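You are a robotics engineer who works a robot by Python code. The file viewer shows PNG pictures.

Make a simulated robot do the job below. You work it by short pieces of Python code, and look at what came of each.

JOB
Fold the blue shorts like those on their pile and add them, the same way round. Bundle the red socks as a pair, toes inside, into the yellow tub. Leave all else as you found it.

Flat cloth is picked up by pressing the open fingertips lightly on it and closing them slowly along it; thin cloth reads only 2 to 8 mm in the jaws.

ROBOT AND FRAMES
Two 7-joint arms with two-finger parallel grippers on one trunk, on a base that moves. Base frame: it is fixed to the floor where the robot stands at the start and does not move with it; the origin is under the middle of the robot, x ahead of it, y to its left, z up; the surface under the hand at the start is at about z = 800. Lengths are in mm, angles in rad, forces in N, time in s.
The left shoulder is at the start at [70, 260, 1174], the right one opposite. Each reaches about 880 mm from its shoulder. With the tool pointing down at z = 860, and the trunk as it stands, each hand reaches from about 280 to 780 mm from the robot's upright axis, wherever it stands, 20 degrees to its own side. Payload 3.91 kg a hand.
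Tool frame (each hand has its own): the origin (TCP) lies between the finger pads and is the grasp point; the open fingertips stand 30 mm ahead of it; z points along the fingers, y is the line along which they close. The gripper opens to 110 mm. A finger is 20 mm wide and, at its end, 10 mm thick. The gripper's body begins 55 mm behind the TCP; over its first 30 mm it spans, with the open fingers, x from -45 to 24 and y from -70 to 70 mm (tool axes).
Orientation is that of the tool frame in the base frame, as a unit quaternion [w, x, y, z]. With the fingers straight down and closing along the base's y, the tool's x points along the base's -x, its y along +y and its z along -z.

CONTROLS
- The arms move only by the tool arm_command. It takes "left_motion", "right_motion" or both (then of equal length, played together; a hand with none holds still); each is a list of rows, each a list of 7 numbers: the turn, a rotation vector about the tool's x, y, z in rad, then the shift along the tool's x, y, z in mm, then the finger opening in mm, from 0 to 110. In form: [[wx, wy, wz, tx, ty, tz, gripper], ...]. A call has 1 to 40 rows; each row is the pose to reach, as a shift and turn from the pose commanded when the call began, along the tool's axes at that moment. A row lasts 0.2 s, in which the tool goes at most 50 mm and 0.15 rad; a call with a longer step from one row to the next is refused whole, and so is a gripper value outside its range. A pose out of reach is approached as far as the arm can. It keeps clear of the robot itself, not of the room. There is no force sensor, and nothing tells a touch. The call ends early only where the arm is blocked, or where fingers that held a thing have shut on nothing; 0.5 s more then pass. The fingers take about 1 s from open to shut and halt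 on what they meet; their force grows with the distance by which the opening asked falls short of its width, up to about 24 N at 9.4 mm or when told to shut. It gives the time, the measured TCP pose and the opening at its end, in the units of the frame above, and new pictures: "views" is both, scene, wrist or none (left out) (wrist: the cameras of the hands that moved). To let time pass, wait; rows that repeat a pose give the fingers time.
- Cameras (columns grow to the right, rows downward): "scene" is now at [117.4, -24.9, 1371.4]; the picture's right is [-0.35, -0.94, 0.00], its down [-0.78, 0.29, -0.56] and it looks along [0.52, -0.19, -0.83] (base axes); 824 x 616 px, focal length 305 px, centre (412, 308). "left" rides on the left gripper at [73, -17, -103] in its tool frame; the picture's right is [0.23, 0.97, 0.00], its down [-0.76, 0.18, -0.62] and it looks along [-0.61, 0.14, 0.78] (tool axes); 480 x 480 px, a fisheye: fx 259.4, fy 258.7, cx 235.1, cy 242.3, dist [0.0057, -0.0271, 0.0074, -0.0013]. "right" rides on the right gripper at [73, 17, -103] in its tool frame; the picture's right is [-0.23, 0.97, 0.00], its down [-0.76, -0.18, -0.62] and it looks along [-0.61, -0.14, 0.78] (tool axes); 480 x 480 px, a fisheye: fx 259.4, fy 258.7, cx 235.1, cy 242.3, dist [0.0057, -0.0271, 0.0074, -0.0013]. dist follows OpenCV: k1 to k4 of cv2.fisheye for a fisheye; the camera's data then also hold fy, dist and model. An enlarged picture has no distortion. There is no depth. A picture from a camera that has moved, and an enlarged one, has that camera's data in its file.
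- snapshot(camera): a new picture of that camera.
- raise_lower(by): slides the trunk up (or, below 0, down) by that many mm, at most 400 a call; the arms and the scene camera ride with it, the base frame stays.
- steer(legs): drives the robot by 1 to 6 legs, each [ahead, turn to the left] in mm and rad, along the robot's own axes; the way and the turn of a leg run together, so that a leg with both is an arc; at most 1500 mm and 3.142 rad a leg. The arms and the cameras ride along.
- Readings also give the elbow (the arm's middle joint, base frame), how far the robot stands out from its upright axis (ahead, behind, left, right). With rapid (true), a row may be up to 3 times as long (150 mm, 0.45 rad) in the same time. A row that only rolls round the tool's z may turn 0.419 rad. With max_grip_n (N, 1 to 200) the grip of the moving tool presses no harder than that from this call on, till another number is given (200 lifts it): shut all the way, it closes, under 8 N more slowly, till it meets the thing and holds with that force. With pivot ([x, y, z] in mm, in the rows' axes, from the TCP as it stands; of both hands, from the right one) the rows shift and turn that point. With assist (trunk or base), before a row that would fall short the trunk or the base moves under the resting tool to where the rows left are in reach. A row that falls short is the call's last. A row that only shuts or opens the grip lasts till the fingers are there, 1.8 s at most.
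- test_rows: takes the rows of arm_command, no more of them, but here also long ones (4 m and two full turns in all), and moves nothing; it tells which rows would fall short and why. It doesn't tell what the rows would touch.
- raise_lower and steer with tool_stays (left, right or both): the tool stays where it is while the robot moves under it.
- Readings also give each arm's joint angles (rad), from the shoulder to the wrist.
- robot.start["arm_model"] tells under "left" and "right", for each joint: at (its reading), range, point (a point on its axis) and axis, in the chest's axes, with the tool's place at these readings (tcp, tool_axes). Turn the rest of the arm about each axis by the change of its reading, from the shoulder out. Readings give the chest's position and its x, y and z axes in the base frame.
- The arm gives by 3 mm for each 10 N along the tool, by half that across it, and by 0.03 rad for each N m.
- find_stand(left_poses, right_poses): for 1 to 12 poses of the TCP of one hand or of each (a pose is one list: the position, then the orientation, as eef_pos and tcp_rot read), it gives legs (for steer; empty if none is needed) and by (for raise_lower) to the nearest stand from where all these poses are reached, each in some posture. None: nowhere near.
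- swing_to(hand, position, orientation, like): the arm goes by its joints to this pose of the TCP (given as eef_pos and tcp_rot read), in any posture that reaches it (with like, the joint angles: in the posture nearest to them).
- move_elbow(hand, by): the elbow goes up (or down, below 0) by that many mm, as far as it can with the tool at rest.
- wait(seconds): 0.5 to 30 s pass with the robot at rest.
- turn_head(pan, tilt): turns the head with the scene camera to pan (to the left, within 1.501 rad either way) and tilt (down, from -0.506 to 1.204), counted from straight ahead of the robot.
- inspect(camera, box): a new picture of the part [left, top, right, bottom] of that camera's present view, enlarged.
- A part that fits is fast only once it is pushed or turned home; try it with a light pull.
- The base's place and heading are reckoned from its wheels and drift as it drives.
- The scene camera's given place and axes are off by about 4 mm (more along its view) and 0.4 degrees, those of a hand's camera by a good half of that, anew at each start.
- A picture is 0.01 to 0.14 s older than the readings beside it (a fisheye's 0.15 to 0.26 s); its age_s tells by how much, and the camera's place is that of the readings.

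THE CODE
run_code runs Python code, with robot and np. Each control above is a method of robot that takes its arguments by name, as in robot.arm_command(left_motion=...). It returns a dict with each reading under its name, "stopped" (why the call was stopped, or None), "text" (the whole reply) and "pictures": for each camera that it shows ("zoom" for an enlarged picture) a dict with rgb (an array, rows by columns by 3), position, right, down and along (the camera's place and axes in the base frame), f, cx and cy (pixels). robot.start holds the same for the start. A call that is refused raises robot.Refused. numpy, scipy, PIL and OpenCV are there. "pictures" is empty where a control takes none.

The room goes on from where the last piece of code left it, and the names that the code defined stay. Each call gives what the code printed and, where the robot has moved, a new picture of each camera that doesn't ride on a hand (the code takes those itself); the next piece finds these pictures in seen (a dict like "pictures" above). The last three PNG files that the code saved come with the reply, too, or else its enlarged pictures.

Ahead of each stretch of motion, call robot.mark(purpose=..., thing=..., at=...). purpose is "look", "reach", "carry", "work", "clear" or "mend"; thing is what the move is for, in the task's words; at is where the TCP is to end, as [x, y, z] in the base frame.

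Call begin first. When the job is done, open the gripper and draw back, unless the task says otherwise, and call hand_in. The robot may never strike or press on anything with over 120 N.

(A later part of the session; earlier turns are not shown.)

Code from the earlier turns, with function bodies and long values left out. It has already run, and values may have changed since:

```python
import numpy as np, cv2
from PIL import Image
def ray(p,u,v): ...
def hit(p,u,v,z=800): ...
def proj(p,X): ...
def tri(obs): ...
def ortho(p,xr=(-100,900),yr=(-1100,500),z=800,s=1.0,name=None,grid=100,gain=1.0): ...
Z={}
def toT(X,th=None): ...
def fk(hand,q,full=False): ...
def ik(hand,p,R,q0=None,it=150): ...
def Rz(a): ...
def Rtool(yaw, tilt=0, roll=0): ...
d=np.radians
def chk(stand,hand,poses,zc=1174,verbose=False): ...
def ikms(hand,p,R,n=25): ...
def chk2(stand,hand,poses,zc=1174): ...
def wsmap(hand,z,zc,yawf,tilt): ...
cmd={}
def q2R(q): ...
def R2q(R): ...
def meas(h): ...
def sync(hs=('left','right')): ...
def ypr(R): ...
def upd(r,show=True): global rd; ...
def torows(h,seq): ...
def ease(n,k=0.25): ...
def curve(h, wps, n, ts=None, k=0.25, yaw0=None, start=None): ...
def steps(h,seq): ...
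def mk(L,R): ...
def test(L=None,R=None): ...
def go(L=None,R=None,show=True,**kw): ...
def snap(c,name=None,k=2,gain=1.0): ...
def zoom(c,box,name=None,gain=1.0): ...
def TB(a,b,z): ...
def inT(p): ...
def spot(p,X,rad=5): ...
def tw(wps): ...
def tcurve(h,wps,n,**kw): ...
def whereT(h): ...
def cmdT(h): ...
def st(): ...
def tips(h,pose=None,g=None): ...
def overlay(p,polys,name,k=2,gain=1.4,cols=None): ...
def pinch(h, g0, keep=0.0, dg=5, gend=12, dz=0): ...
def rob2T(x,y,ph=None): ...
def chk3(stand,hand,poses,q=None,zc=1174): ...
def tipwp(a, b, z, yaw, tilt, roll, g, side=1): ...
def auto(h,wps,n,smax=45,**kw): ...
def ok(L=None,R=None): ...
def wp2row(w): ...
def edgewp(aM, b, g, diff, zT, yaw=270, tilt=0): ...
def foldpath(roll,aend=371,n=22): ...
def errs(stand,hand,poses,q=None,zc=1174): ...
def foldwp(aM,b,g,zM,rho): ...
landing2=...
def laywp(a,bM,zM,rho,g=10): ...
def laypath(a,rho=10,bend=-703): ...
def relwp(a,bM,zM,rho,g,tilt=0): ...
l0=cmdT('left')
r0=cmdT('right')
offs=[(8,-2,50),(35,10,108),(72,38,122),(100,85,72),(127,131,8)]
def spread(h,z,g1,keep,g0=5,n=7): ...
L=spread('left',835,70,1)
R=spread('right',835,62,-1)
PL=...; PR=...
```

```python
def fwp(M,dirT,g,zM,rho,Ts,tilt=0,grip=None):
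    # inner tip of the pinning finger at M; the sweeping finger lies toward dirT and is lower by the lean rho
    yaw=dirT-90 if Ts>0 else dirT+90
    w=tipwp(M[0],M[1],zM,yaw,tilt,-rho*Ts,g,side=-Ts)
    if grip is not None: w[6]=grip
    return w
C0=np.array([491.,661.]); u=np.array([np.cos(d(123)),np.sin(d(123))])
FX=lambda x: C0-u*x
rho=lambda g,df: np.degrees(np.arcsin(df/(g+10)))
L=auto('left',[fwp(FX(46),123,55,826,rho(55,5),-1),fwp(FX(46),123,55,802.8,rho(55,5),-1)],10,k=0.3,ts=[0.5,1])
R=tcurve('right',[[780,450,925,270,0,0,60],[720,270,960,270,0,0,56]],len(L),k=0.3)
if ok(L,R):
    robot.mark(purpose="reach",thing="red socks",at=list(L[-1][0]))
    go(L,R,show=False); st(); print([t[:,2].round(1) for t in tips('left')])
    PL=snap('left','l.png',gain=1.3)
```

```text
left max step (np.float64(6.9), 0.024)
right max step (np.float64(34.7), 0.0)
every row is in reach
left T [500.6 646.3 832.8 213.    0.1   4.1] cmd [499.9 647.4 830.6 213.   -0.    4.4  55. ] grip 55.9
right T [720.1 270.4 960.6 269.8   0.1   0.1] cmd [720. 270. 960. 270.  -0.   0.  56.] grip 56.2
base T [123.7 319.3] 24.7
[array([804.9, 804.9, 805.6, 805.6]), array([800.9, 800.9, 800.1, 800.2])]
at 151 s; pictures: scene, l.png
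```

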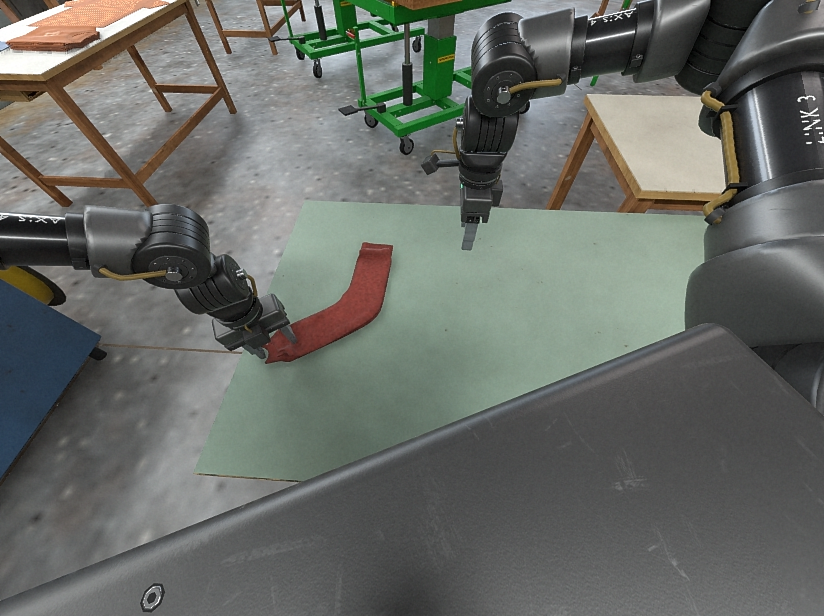

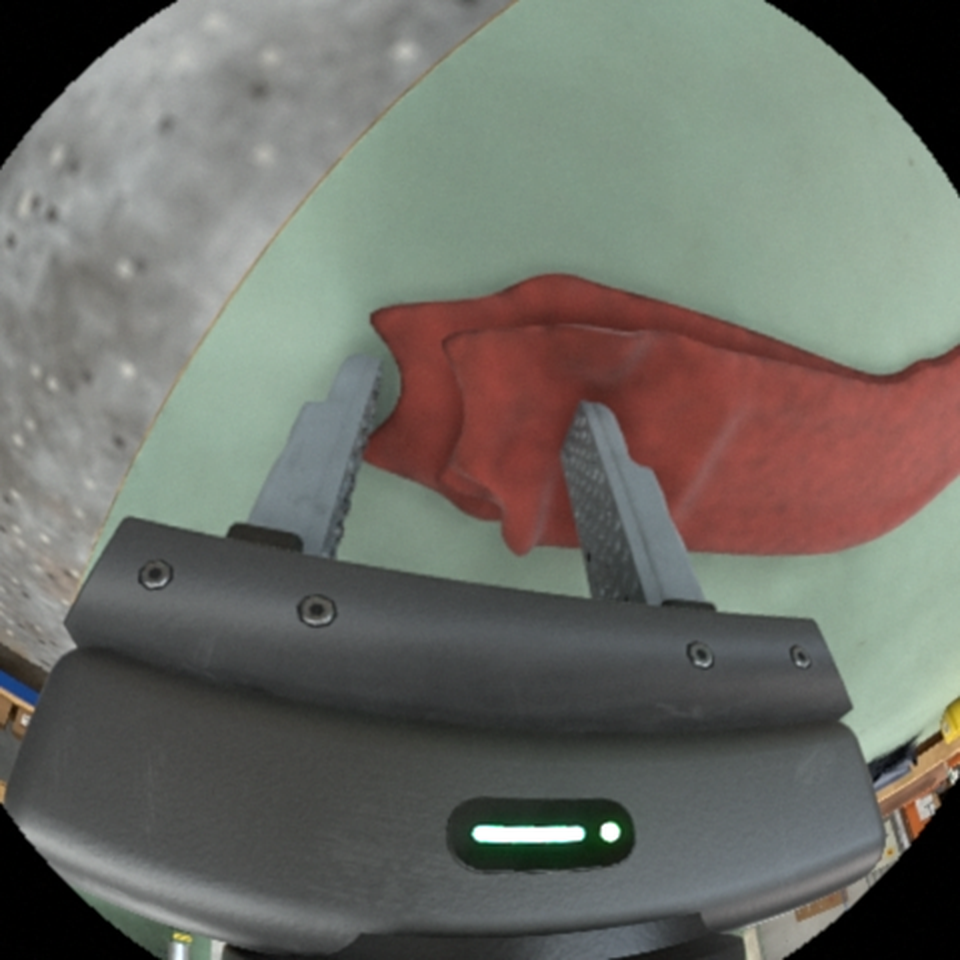

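```python
L=[wp2row(fwp(FX(46),123,g,797.7+df,rho(g,df),-1)) for g,df in [(50,5.2),(45,5.3),(40,5.3),(35,5.3),(30,5.3),(25,5.2),(20,5),(15,4.5)]]
e=wp2row(fwp(FX(46),123,8,802.5,11,-1,grip=0)); L+=[e,e]
if ok(L):
    robot.mark(purpose="reach",thing="red socks",at=list(L[-1][0]))
    go(L,show=False); st(); print([t[:,2].round(1) for t in tips('left')])
    PL=snap('left','l.png',gain=1.3)
    zoom('scene',[250,300,340,380],'z.png',1.3)
def foldA(lean):
    return auto('left',[fwp(FX(58),123,8,832,3,-1,grip=0),fwp(FX(88),123,8,846,-lean*0.5,-1,grip=0),fwp(FX(120),123,8,832,-lean*0.9,-1,grip=0),fwp(FX(134),123,8,814,-lean,-1,grip=0)],12,k=0.2,ts=[0.2,0.5,0.8,1])
for lean in (40,32,25): print(lean); test(foldA(lean))
```

```text
left max step (np.float64(3.2), 0.018)
every row is in reach
left T [511.1 630.7 832.8 212.9  -0.1  10.8] cmd [510.8 630.5 831.2 213.   -0.   11.    0. ] grip 4.9
right T [719.5 271.3 960.9 269.8   0.1   0.1] cmd [720. 270. 960. 270.  -0.   0.  56.] grip 56.2
base T [123.7 319.3] 24.7
[array([803.8, 803.8, 805.7, 805.7]), array([802.9, 802.9, 801. , 801. ])]
40
left max step (np.float64(15.4), 0.145)
left hand would fall short: row 9, 10, 11, 12 (row 9: joint 2, 5 at its end (1 is at the shoulder); short by 16.0 mm and 0.087 rad; no clear posture reaches the last pose from here; it does with the tool turned by [-0.262, -0.035, 0.0] rad about the base axes; with assist the robot looks for a place from which the rows are in reach)
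32
left max step (np.float64(15.4), 0.118)
left hand would fall short: row 10, 11, 12 (row 10: joint 2, 5 at its end (1 is at the shoulder); short by 9.0 mm and 0.035 rad; no clear posture reaches the last pose from here; it does with the tool turned by [-0.157, -0.175, -0.105] rad about the base axes; with assist the robot looks for a place from which the rows are in reach)
25
left max step (np.float64(15.4), 0.094)
every row is in reach
at 154 s; pictures: scene, l.png, z.png
```

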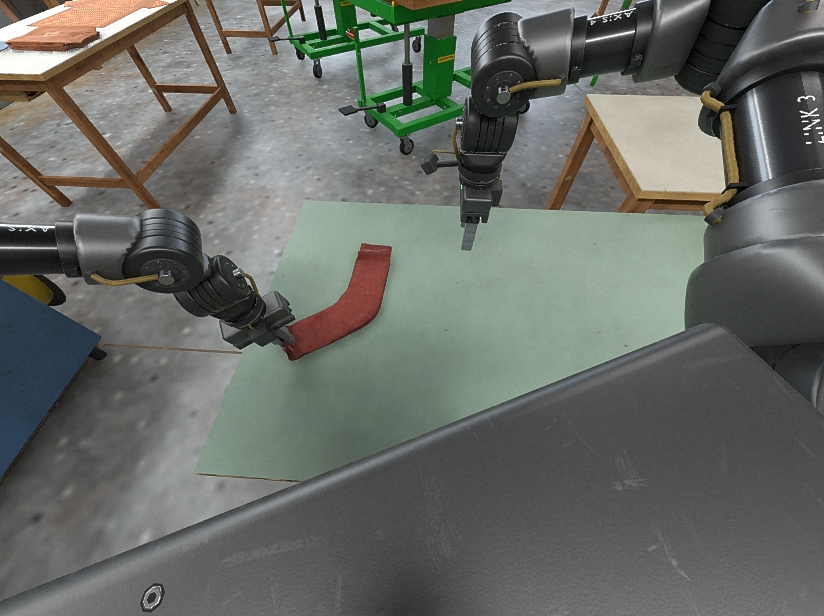

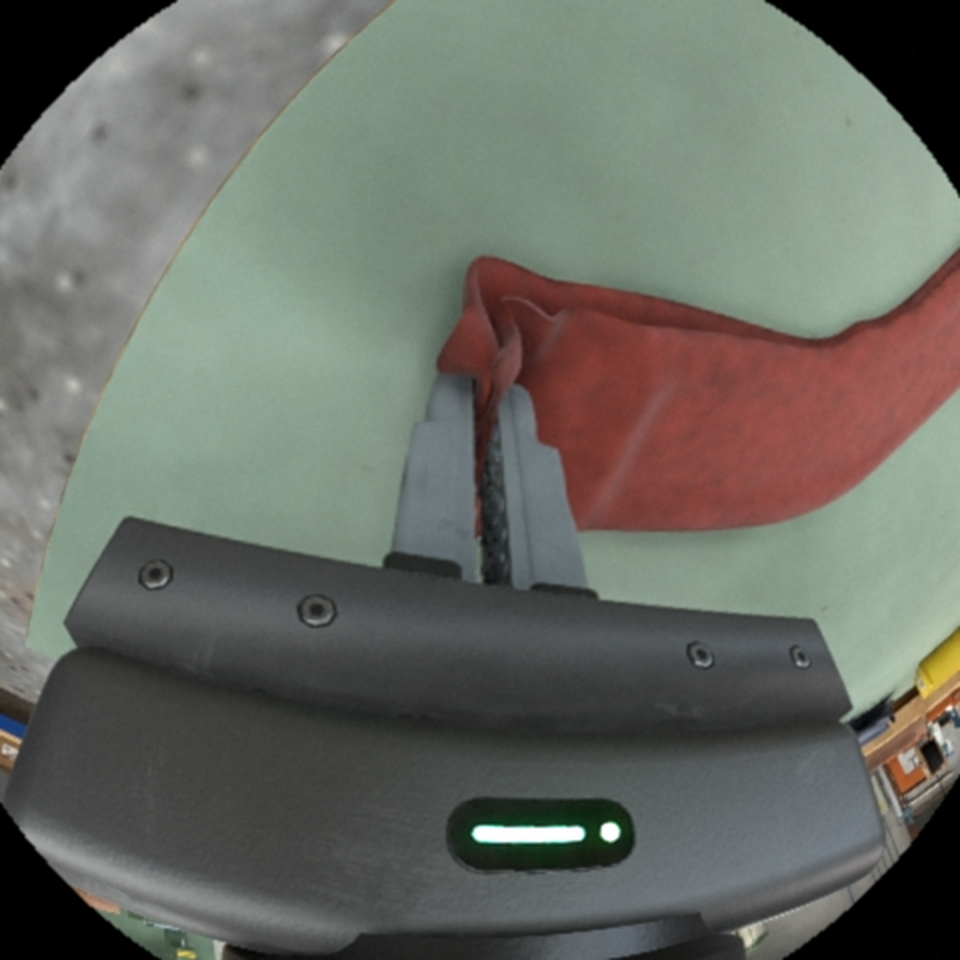

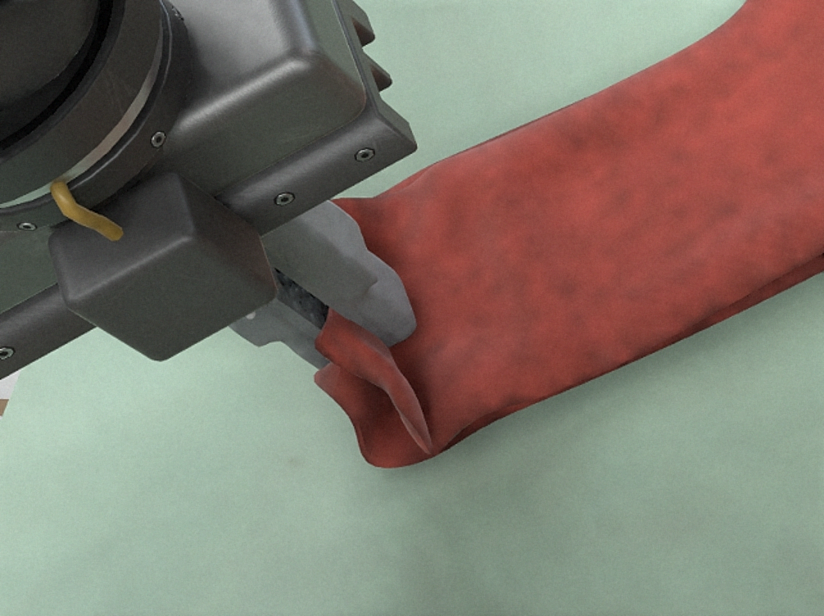

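```python
M0=FX(46); u=np.array([np.cos(d(125.5)),np.sin(d(125.5))]); C0=M0+u*46
def foldA(lean):
    return auto('left',[fwp(FX(58),123,8,832,3,-1,grip=0),fwp(FX(88),124,8,846,-lean*0.5,-1,grip=0),fwp(FX(120),125,8,832,-lean*0.9,-1,grip=0),fwp(FX(135),125.5,8,815,-lean,-1,grip=0)],12,k=0.2,ts=[0.2,0.5,0.8,1])
for lean in (25,21,17):
    L=foldA(lean)
    if ok(L):
        robot.mark(purpose="work",thing="red socks",at=list(L[-1][0]))
        go(L,show=False); st(); print([t[:,2].round(1) for t in tips('left')])
        PL=snap('left','l.png',gain=1.3)
        zoom('scene',[270,235,410,375],'z.png',1.3)
        break
```

```text
left max step (np.float64(15.4), 0.094)
every row is in reach
left T [572.9 542.9 844.  215.3  -0.2 -24.8] cmd [573.  542.6 843.9 215.5   0.  -25.    0. ] grip 4.6
right T [720.3 270.6 960.5 269.8   0.1   0.1] cmd [720. 270. 960. 270.  -0.   0.  56.] grip 56.2
base T [123.7 319.3] 24.7
[array([815.8, 815.8, 811.6, 811.6]), array([817.7, 817.8, 822. , 821.9])]
at 156 s; pictures: scene, l.png, z.png
```

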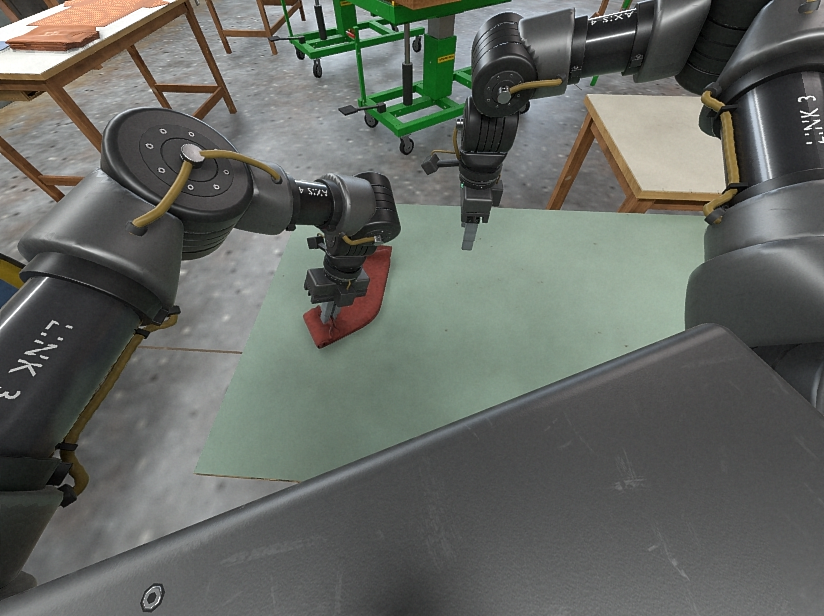

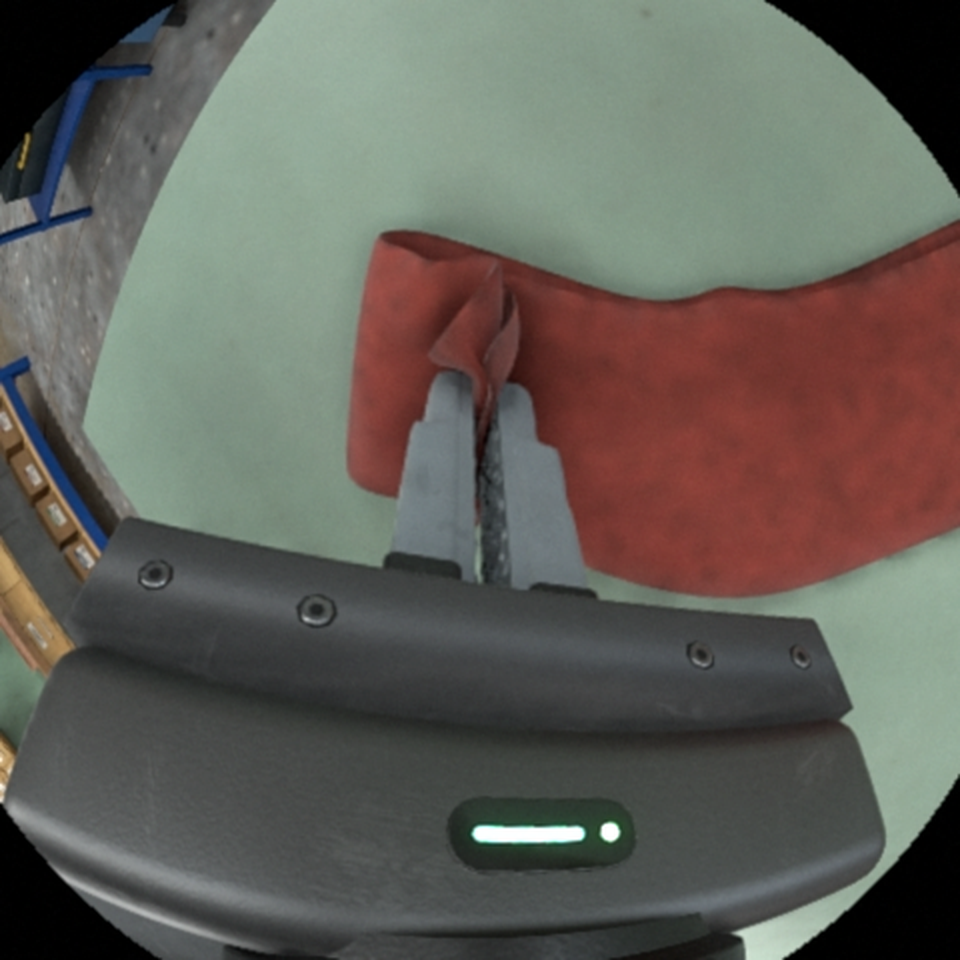

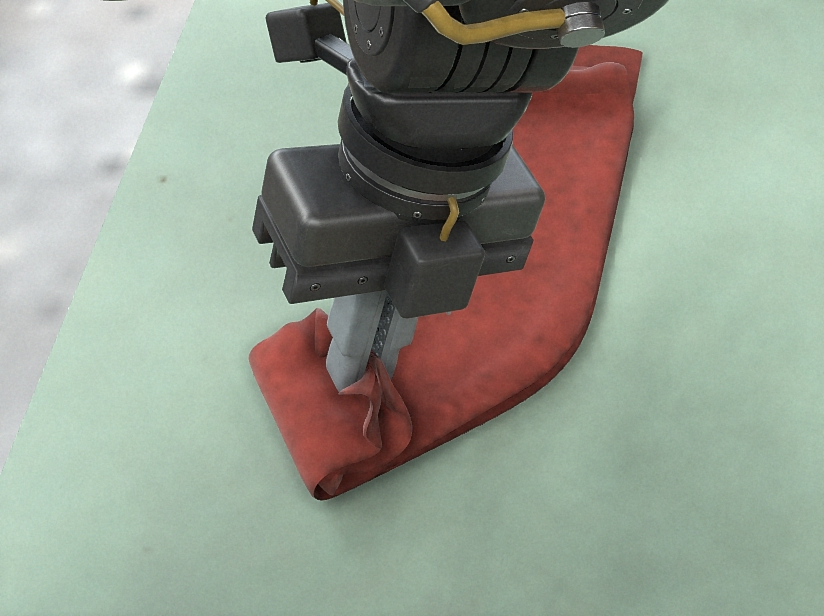

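```python
cmd['left'][2]=5
def Twp(x,z,roll,g): return tipwp(*FX(x),z,215.5,0,roll,g,side=-1)
L=auto('left',[Twp(131,819,-15,18),Twp(140,818,-3,36),Twp(165,815,0,36),Twp(188,814,0,36),Twp(180,850,0,42),Twp(120,860,4,52)],17,k=0.12,ts=[0.14,0.33,0.5,0.64,0.8,1])
L=[(p,M,max(g,12)) for p,M,g in L]
print([round(s[2]) for s in L]); print([round(min(t[:,2].min() for t in tips('left',s[:2],s[2]))) for s in L])
if ok(L):
    robot.mark(purpose="work",thing="red socks",at=list(L[-1][0]))
    go(L,show=False); st()
    PL=snap('left','l.png',gain=1.3)
    Z['s3']=zoom('scene',[270,235,410,375],'z.png',1.3)
    ortho(inT(PL),xr=(460,760),yr=(400,700),z=810,s=2.5,name='o.png',gain=1.3,grid=50);
```

```text
[12, 13, 19, 26, 33, 36, 36, 36, 36, 36, 36, 38, 42, 44, 48, 51, 52]
[810, 811, 812, 813, 814, 816, 816, 815, 815, 814, 815, 832, 849, 855, 858, 860, 859]
left max step (np.float64(22.3), 0.083)
every row is in reach
left T [572.9 542.  892.  215.4  -0.2   4. ] cmd [572.9 542.8 891.7 215.5  -0.    4.   52. ] grip 50.2
right T [720.5 270.3 960.4 269.8   0.1   0.1] cmd [720. 270. 960. 270.  -0.   0.  56.] grip 56.2
base T [123.7 319.3] 24.7
at 160 s; pictures: scene, l.png, z.png, o.png
```

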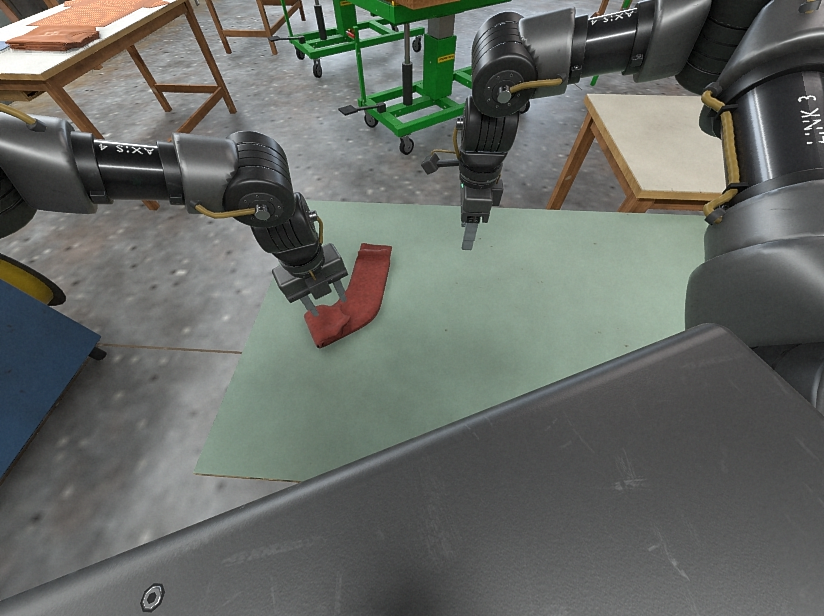

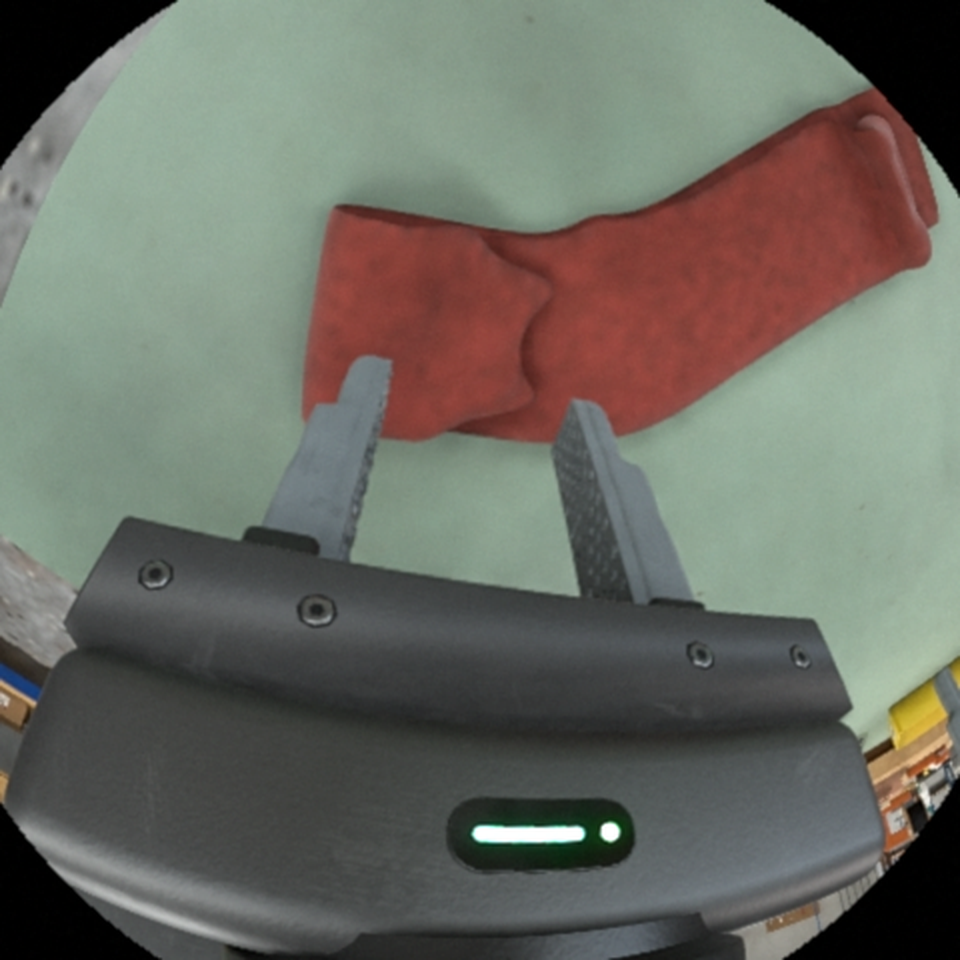

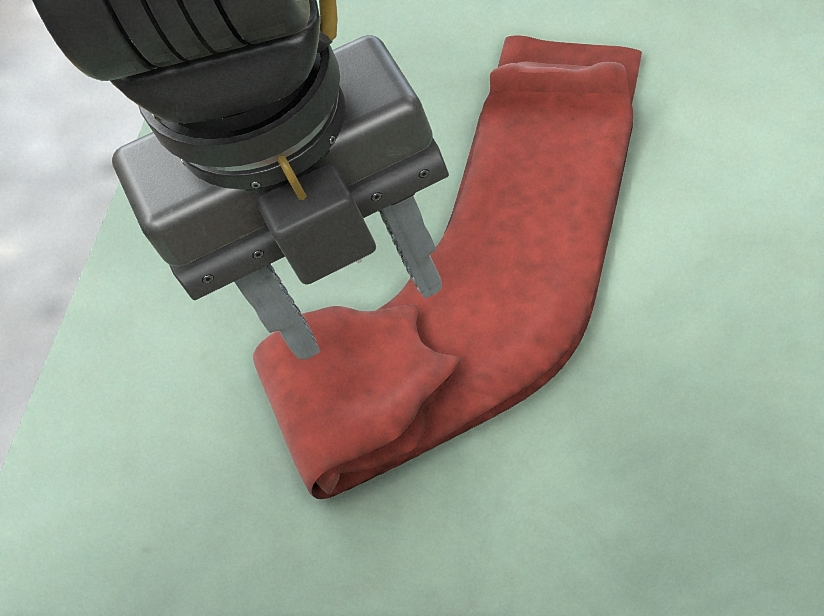

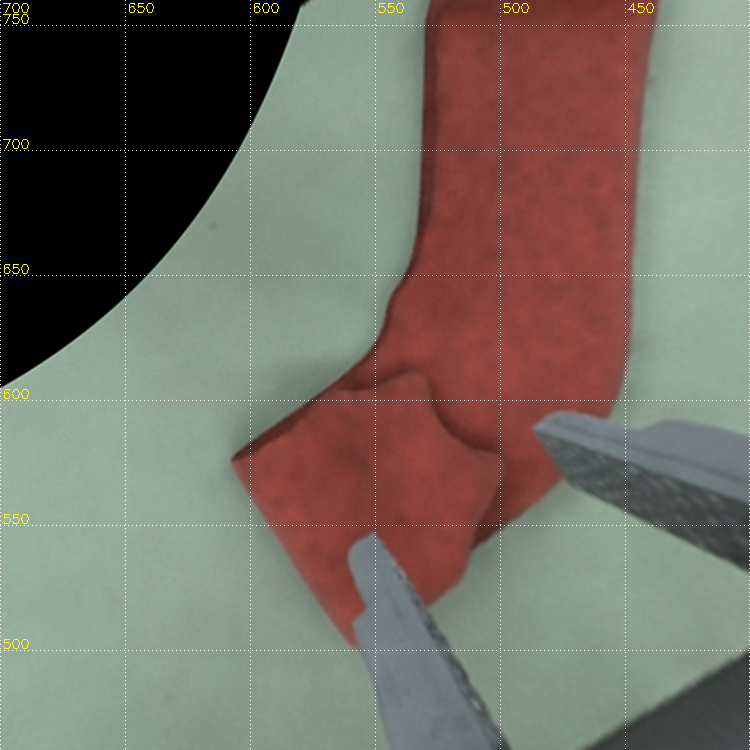

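```python
A0=np.array([542,584.5]); AX=lambda x: A0-u*x
L=auto('left',[[540,590,935,215,0,2,50],[370,760,1000,215,0,0,50]],14,k=0.3)
R=tcurve('right',[[690,380,945,252,0,2,54],[600,510,915,224,0,8,50],fwp(AX(38),125.5,50,850,10,-1)],len(L),k=0.3,ts=[0.35,0.72,1])
print([round(np.linalg.norm(l[0]-r[0])) for l,r in zip(L,R)])
if ok(L,R):
    robot.mark(purpose="reach",thing="red socks",at=list(R[-1][0]))
    go(L,R,show=False); st()
    PR=snap('right'); overlay(PR,landing2('right',801),'r.png',gain=1.2)
    ortho(inT(PR),xr=(460,760),yr=(400,700),z=811,s=2.5,name='o.png',gain=1.3,grid=50);
```

```text
[316, 312, 307, 301, 295, 287, 275, 263, 256, 258, 264, 273, 280, 283]
left max step (np.float64(30.2), 0.013)
right max step (np.float64(42.6), 0.141)
every row is in reach
left T [370.3 760.5 999.5 214.9   0.1   0.1] cmd [ 370.  760. 1000.  215.   -0.    0.   50.] grip 50.2
right T [546.6 577.9 875.4 215.3   0.1  10.1] cmd [546.7 577.8 875.2 215.5   0.   10.   50. ] grip 50.2
base T [123.7 319.3] 24.7
at 165 s; pictures: scene, r.png, o.png
```

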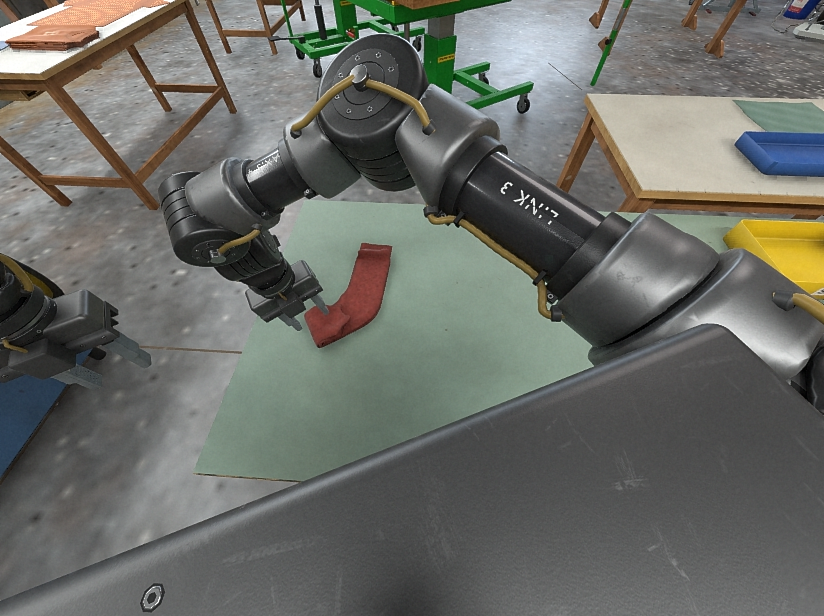

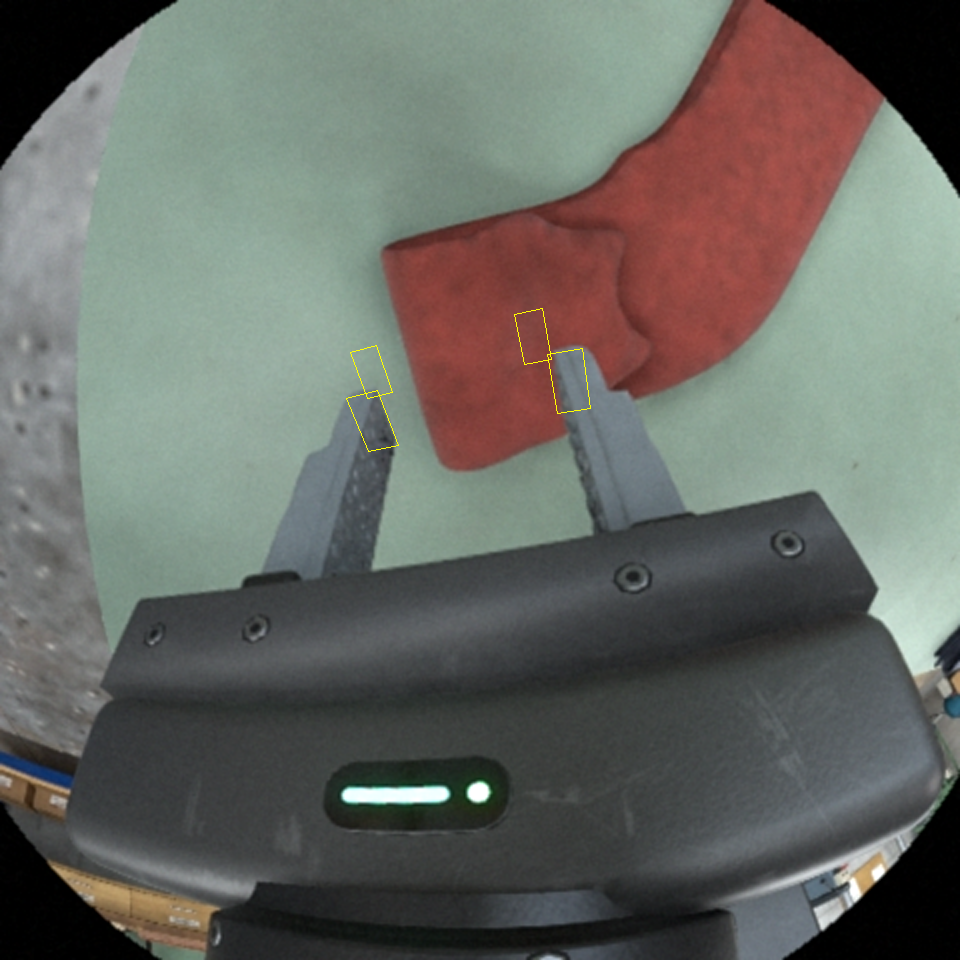

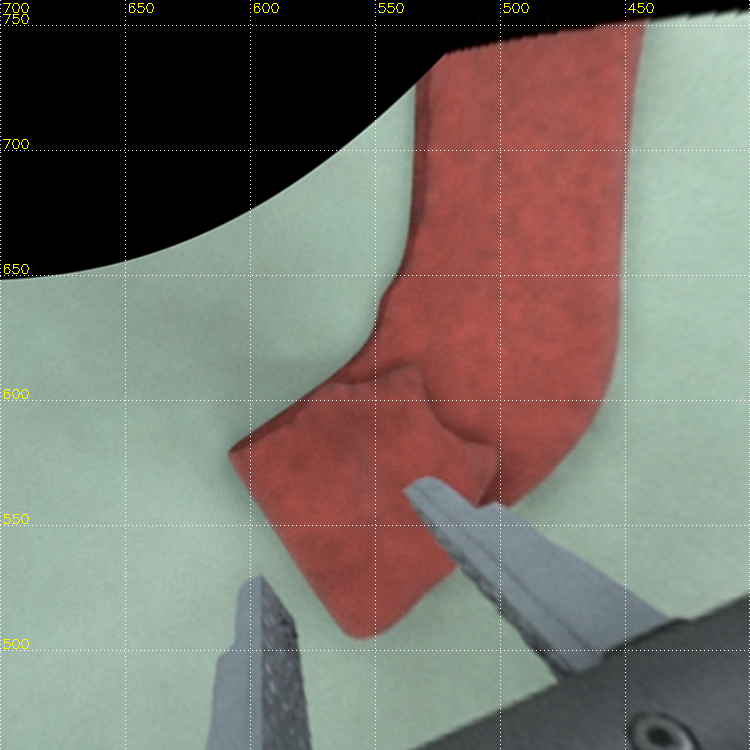

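```python
A0=np.array([544,584.5])
R=auto('right',[fwp(AX(36),125,50,808.2,9.8,-1)],7,k=0.5)
if ok(None,R):
    robot.mark(purpose="reach",thing="red socks",at=list(R[-1][0]))
    go(None,R,show=False); st(); print([t[:,2].round(1) for t in tips('right')])
    R=[wp2row(fwp(AX(36),125,g,807.8,rh,-1)) for g,rh in [(45,10.3),(40,11),(35,11.7),(30,12.4),(25,13),(20,13.6),(15,14)]]
    e=wp2row(fwp(AX(36),125,10,808,14,-1,grip=0)); R+=[e,e]
    if ok(None,R):
        go(None,R,show=False); st(); print([t[:,2].round(1) for t in tips('right')])
    PR=snap('right','r.png',gain=1.3)
    Z['s3']=zoom('scene',[270,235,410,375],'z.png',1.3)
```

```text
right max step (np.float64(9.3), 0.002)
every row is in reach
left T [369.8 760.2 999.8 214.9   0.    0.1] cmd [ 370.  760. 1000.  215.   -0.    0.   50.] grip 50.2
right T [547.9 579.7 835.4 214.8  -0.2   9.8] cmd [547.8 579.6 833.5 215.   -0.    9.8  50. ] grip 50.2
base T [123.7 319.3] 24.7
[array([810.1, 810.1, 811.8, 811.8]), array([801.5, 801.6, 799.9, 799.8])]
right max step (np.float64(2.6), 0.012)
every row is in reach
left T [370.2 760.4 999.6 214.9   0.1   0.1] cmd [ 370.  760. 1000.  215.   -0.    0.   50.] grip 50.2
right T [557.6 565.7 836.4 214.8   0.2  14.2] cmd [558.  565.1 835.9 215.   -0.   14.    0. ] grip 8.0
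base T [123.7 319.3] 24.7
[array([808.3, 808.3, 810.7, 810.8]), array([806.4, 806.3, 803.9, 803.9])]
at 168 s; pictures: scene, r.png, z.png
```

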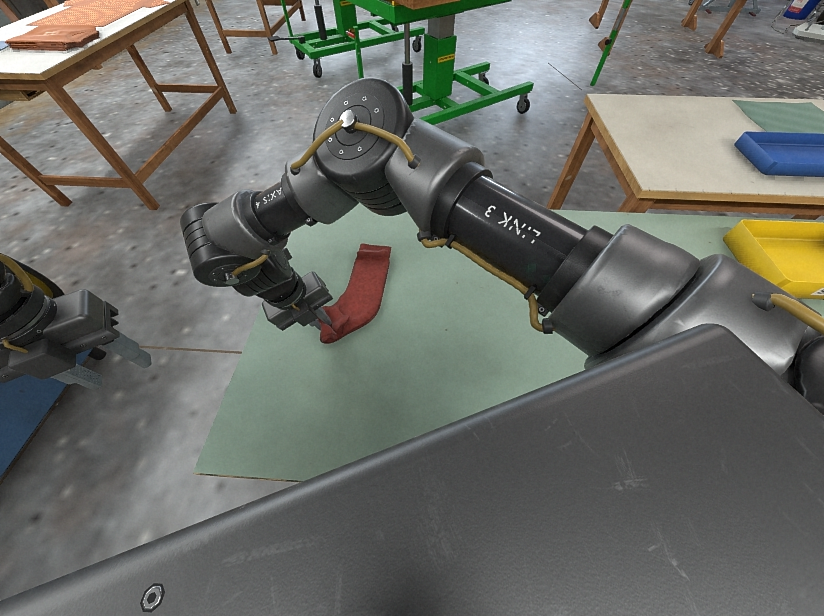

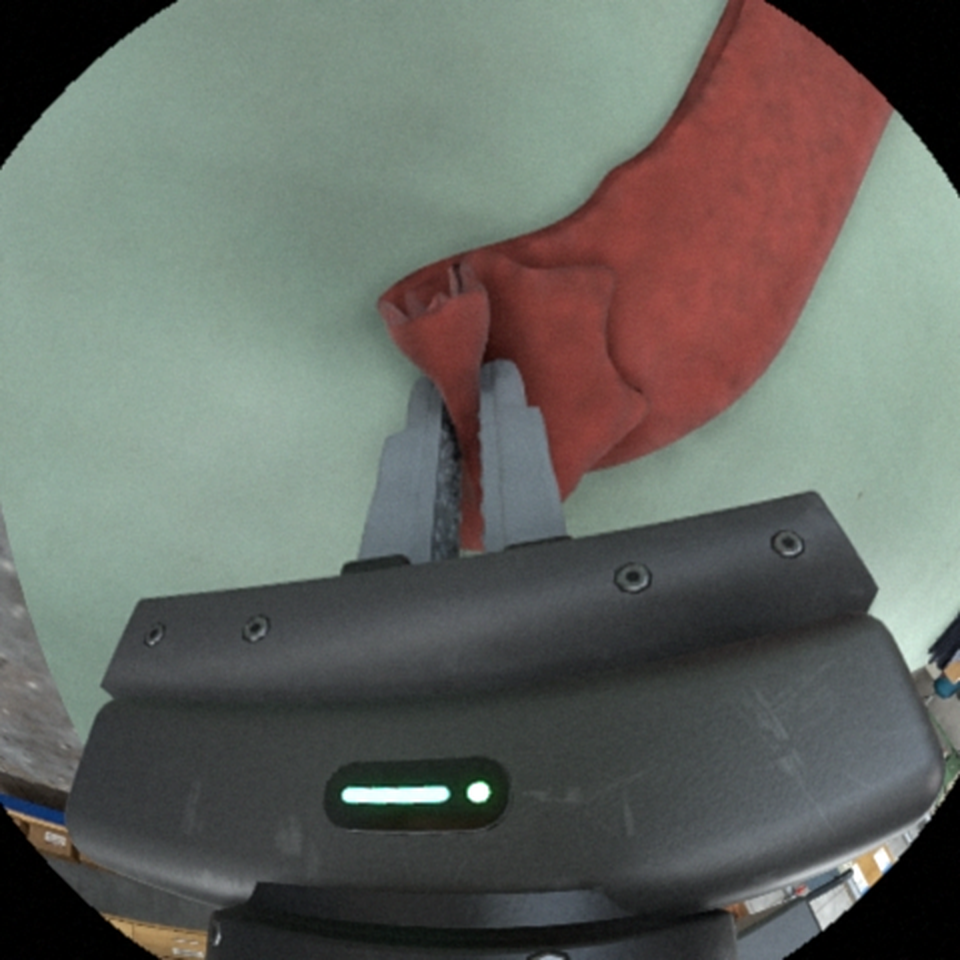

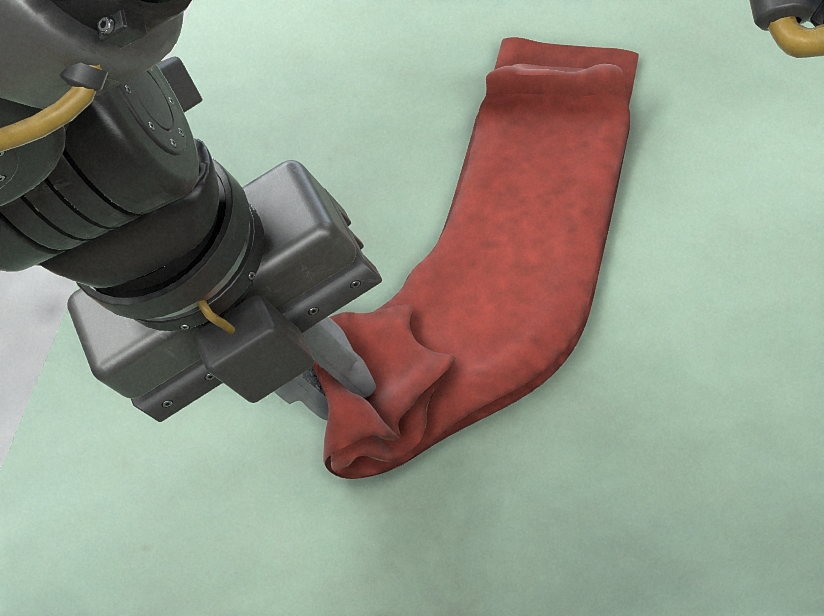

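```python
def foldB(lean):
    return auto('right',[fwp((578,537),129,8,842,5,-1,grip=0),fwp((605,510),144,8,859,-lean*0.35,-1,grip=0),fwp((640,497),162,8,843,-lean*0.8,-1,grip=0),fwp((662,493),171,8,822,-lean,-1,grip=0)],14,k=0.18,ts=[0.18,0.48,0.8,1])
for lean in (30,24,18,12):
    R=foldB(lean)
    if ok(None,R):
        robot.mark(purpose="work",thing="red socks",at=list(R[-1][0]))
        go(None,R,show=False); st(); print([t[:,2].round(1) for t in tips('right')])
        PR=snap('right','r.png',gain=1.3)
        Z['s3']=zoom('scene',[300,225,420,345],'z.png',1.3)
        break
```

```text
right max step (np.float64(18.4), 0.109)
every row is in reach
left T [370.5 760.4 999.5 214.9   0.1   0.1] cmd [ 370.  760. 1000.  215.   -0.    0.   50.] grip 50.2
right T [673.6 491.5 850.6 261.1   0.1 -30. ] cmd [673.4 491.2 850.  261.   -0.  -30.    0. ] grip 8.0
base T [123.7 319.3] 24.7
[array([822.6, 822.6, 817.6, 817.6]), array([826.6, 826.6, 831.6, 831.6])]
at 172 s; pictures: scene, r.png, z.png
```

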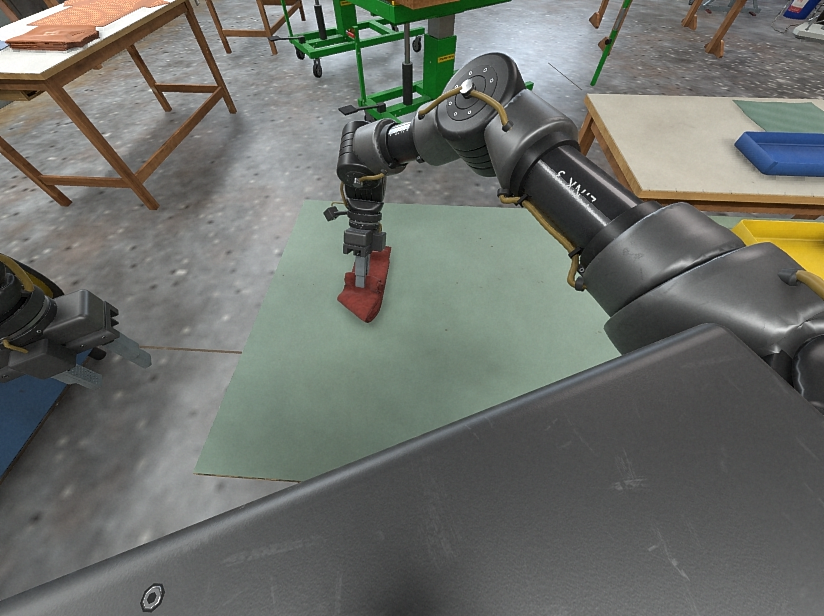

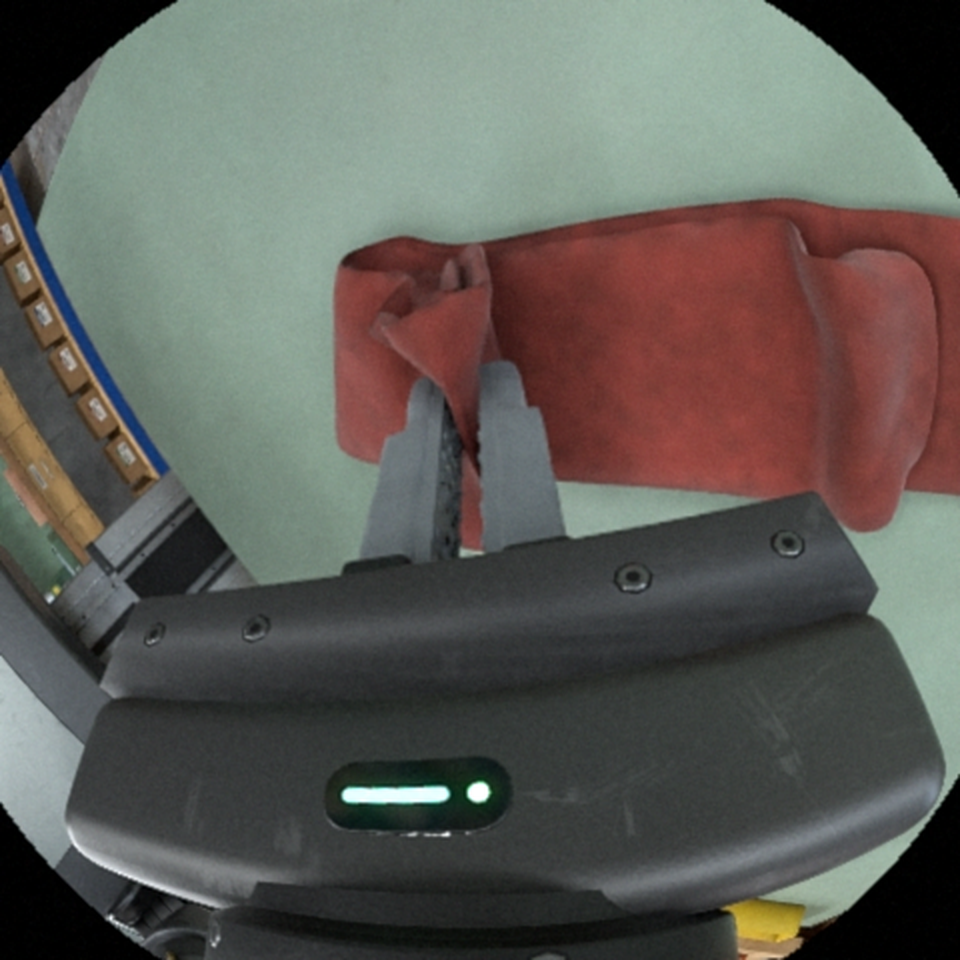

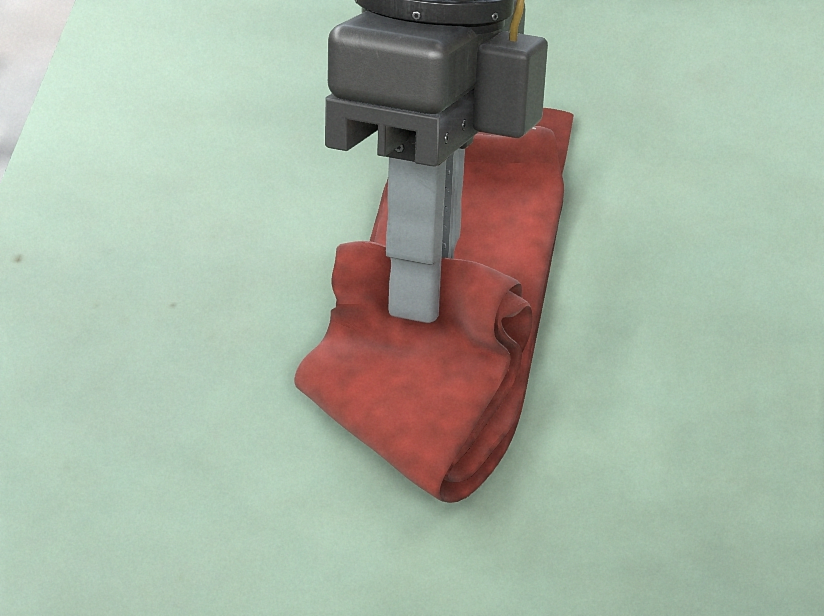

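```python
cmd['right'][2]=8
def Twp2(a,b,z,yaw,roll,g): return tipwp(a,b,z,yaw,0,roll,g,side=-1)
R=auto('right',[Twp2(656,494,828,261,-18,20),Twp2(664,493,827,262,-4,38),Twp2(688,490,824,264,0,38),Twp2(710,488,823,266,0,38),Twp2(735,485,850,268,-3,46),Twp2(762,482,856,269,-4,56)],17,k=0.12,ts=[0.15,0.36,0.53,0.68,0.85,1])
R=[(p,M,max(g,13)) for p,M,g in R]
print([round(s[2]) for s in R]); print([round(min(t[:,2].min() for t in tips('right',s[:2],s[2]))) for s in R])
if ok(None,R):
    robot.mark(purpose="work",thing="red socks",at=list(R[-1][0]))
    go(None,R,show=False); st()
    PR=snap('right'); overlay(PR,landing2('right',801),'r.png',gain=1.2)
    Z['s3']=zoom('scene',[300,225,420,345],'z.png',1.3)
    a=ortho(inT(PR),xr=(540,860),yr=(400,600),z=806,s=2.5,gain=1.3,grid=50); b=ortho(inT(Z['s3']),xr=(540,860),yr=(400,600),z=815,s=2.5,gain=1.3,grid=50)
    Image.fromarray(np.hstack([a,b])).save('o.png')
```

```text
[13, 15, 20, 26, 33, 38, 38, 38, 38, 38, 38, 39, 42, 46, 50, 54, 56]
[816, 818, 819, 820, 822, 823, 824, 824, 824, 823, 823, 827, 839, 847, 850, 851, 851]
right max step (np.float64(17.2), 0.086)
every row is in reach
left T [370.5 760.4 999.5 214.9   0.1   0.1] cmd [ 370.  760. 1000.  215.   -0.    0.   50.] grip 50.2
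right T [791.7 481.9 884.3 268.9  -0.   -4.2] cmd [792.  481.5 884.  269.   -0.   -4.   56. ] grip 54.3
base T [123.7 319.3] 24.7
at 175 s; pictures: scene, r.png, z.png, o.png
```

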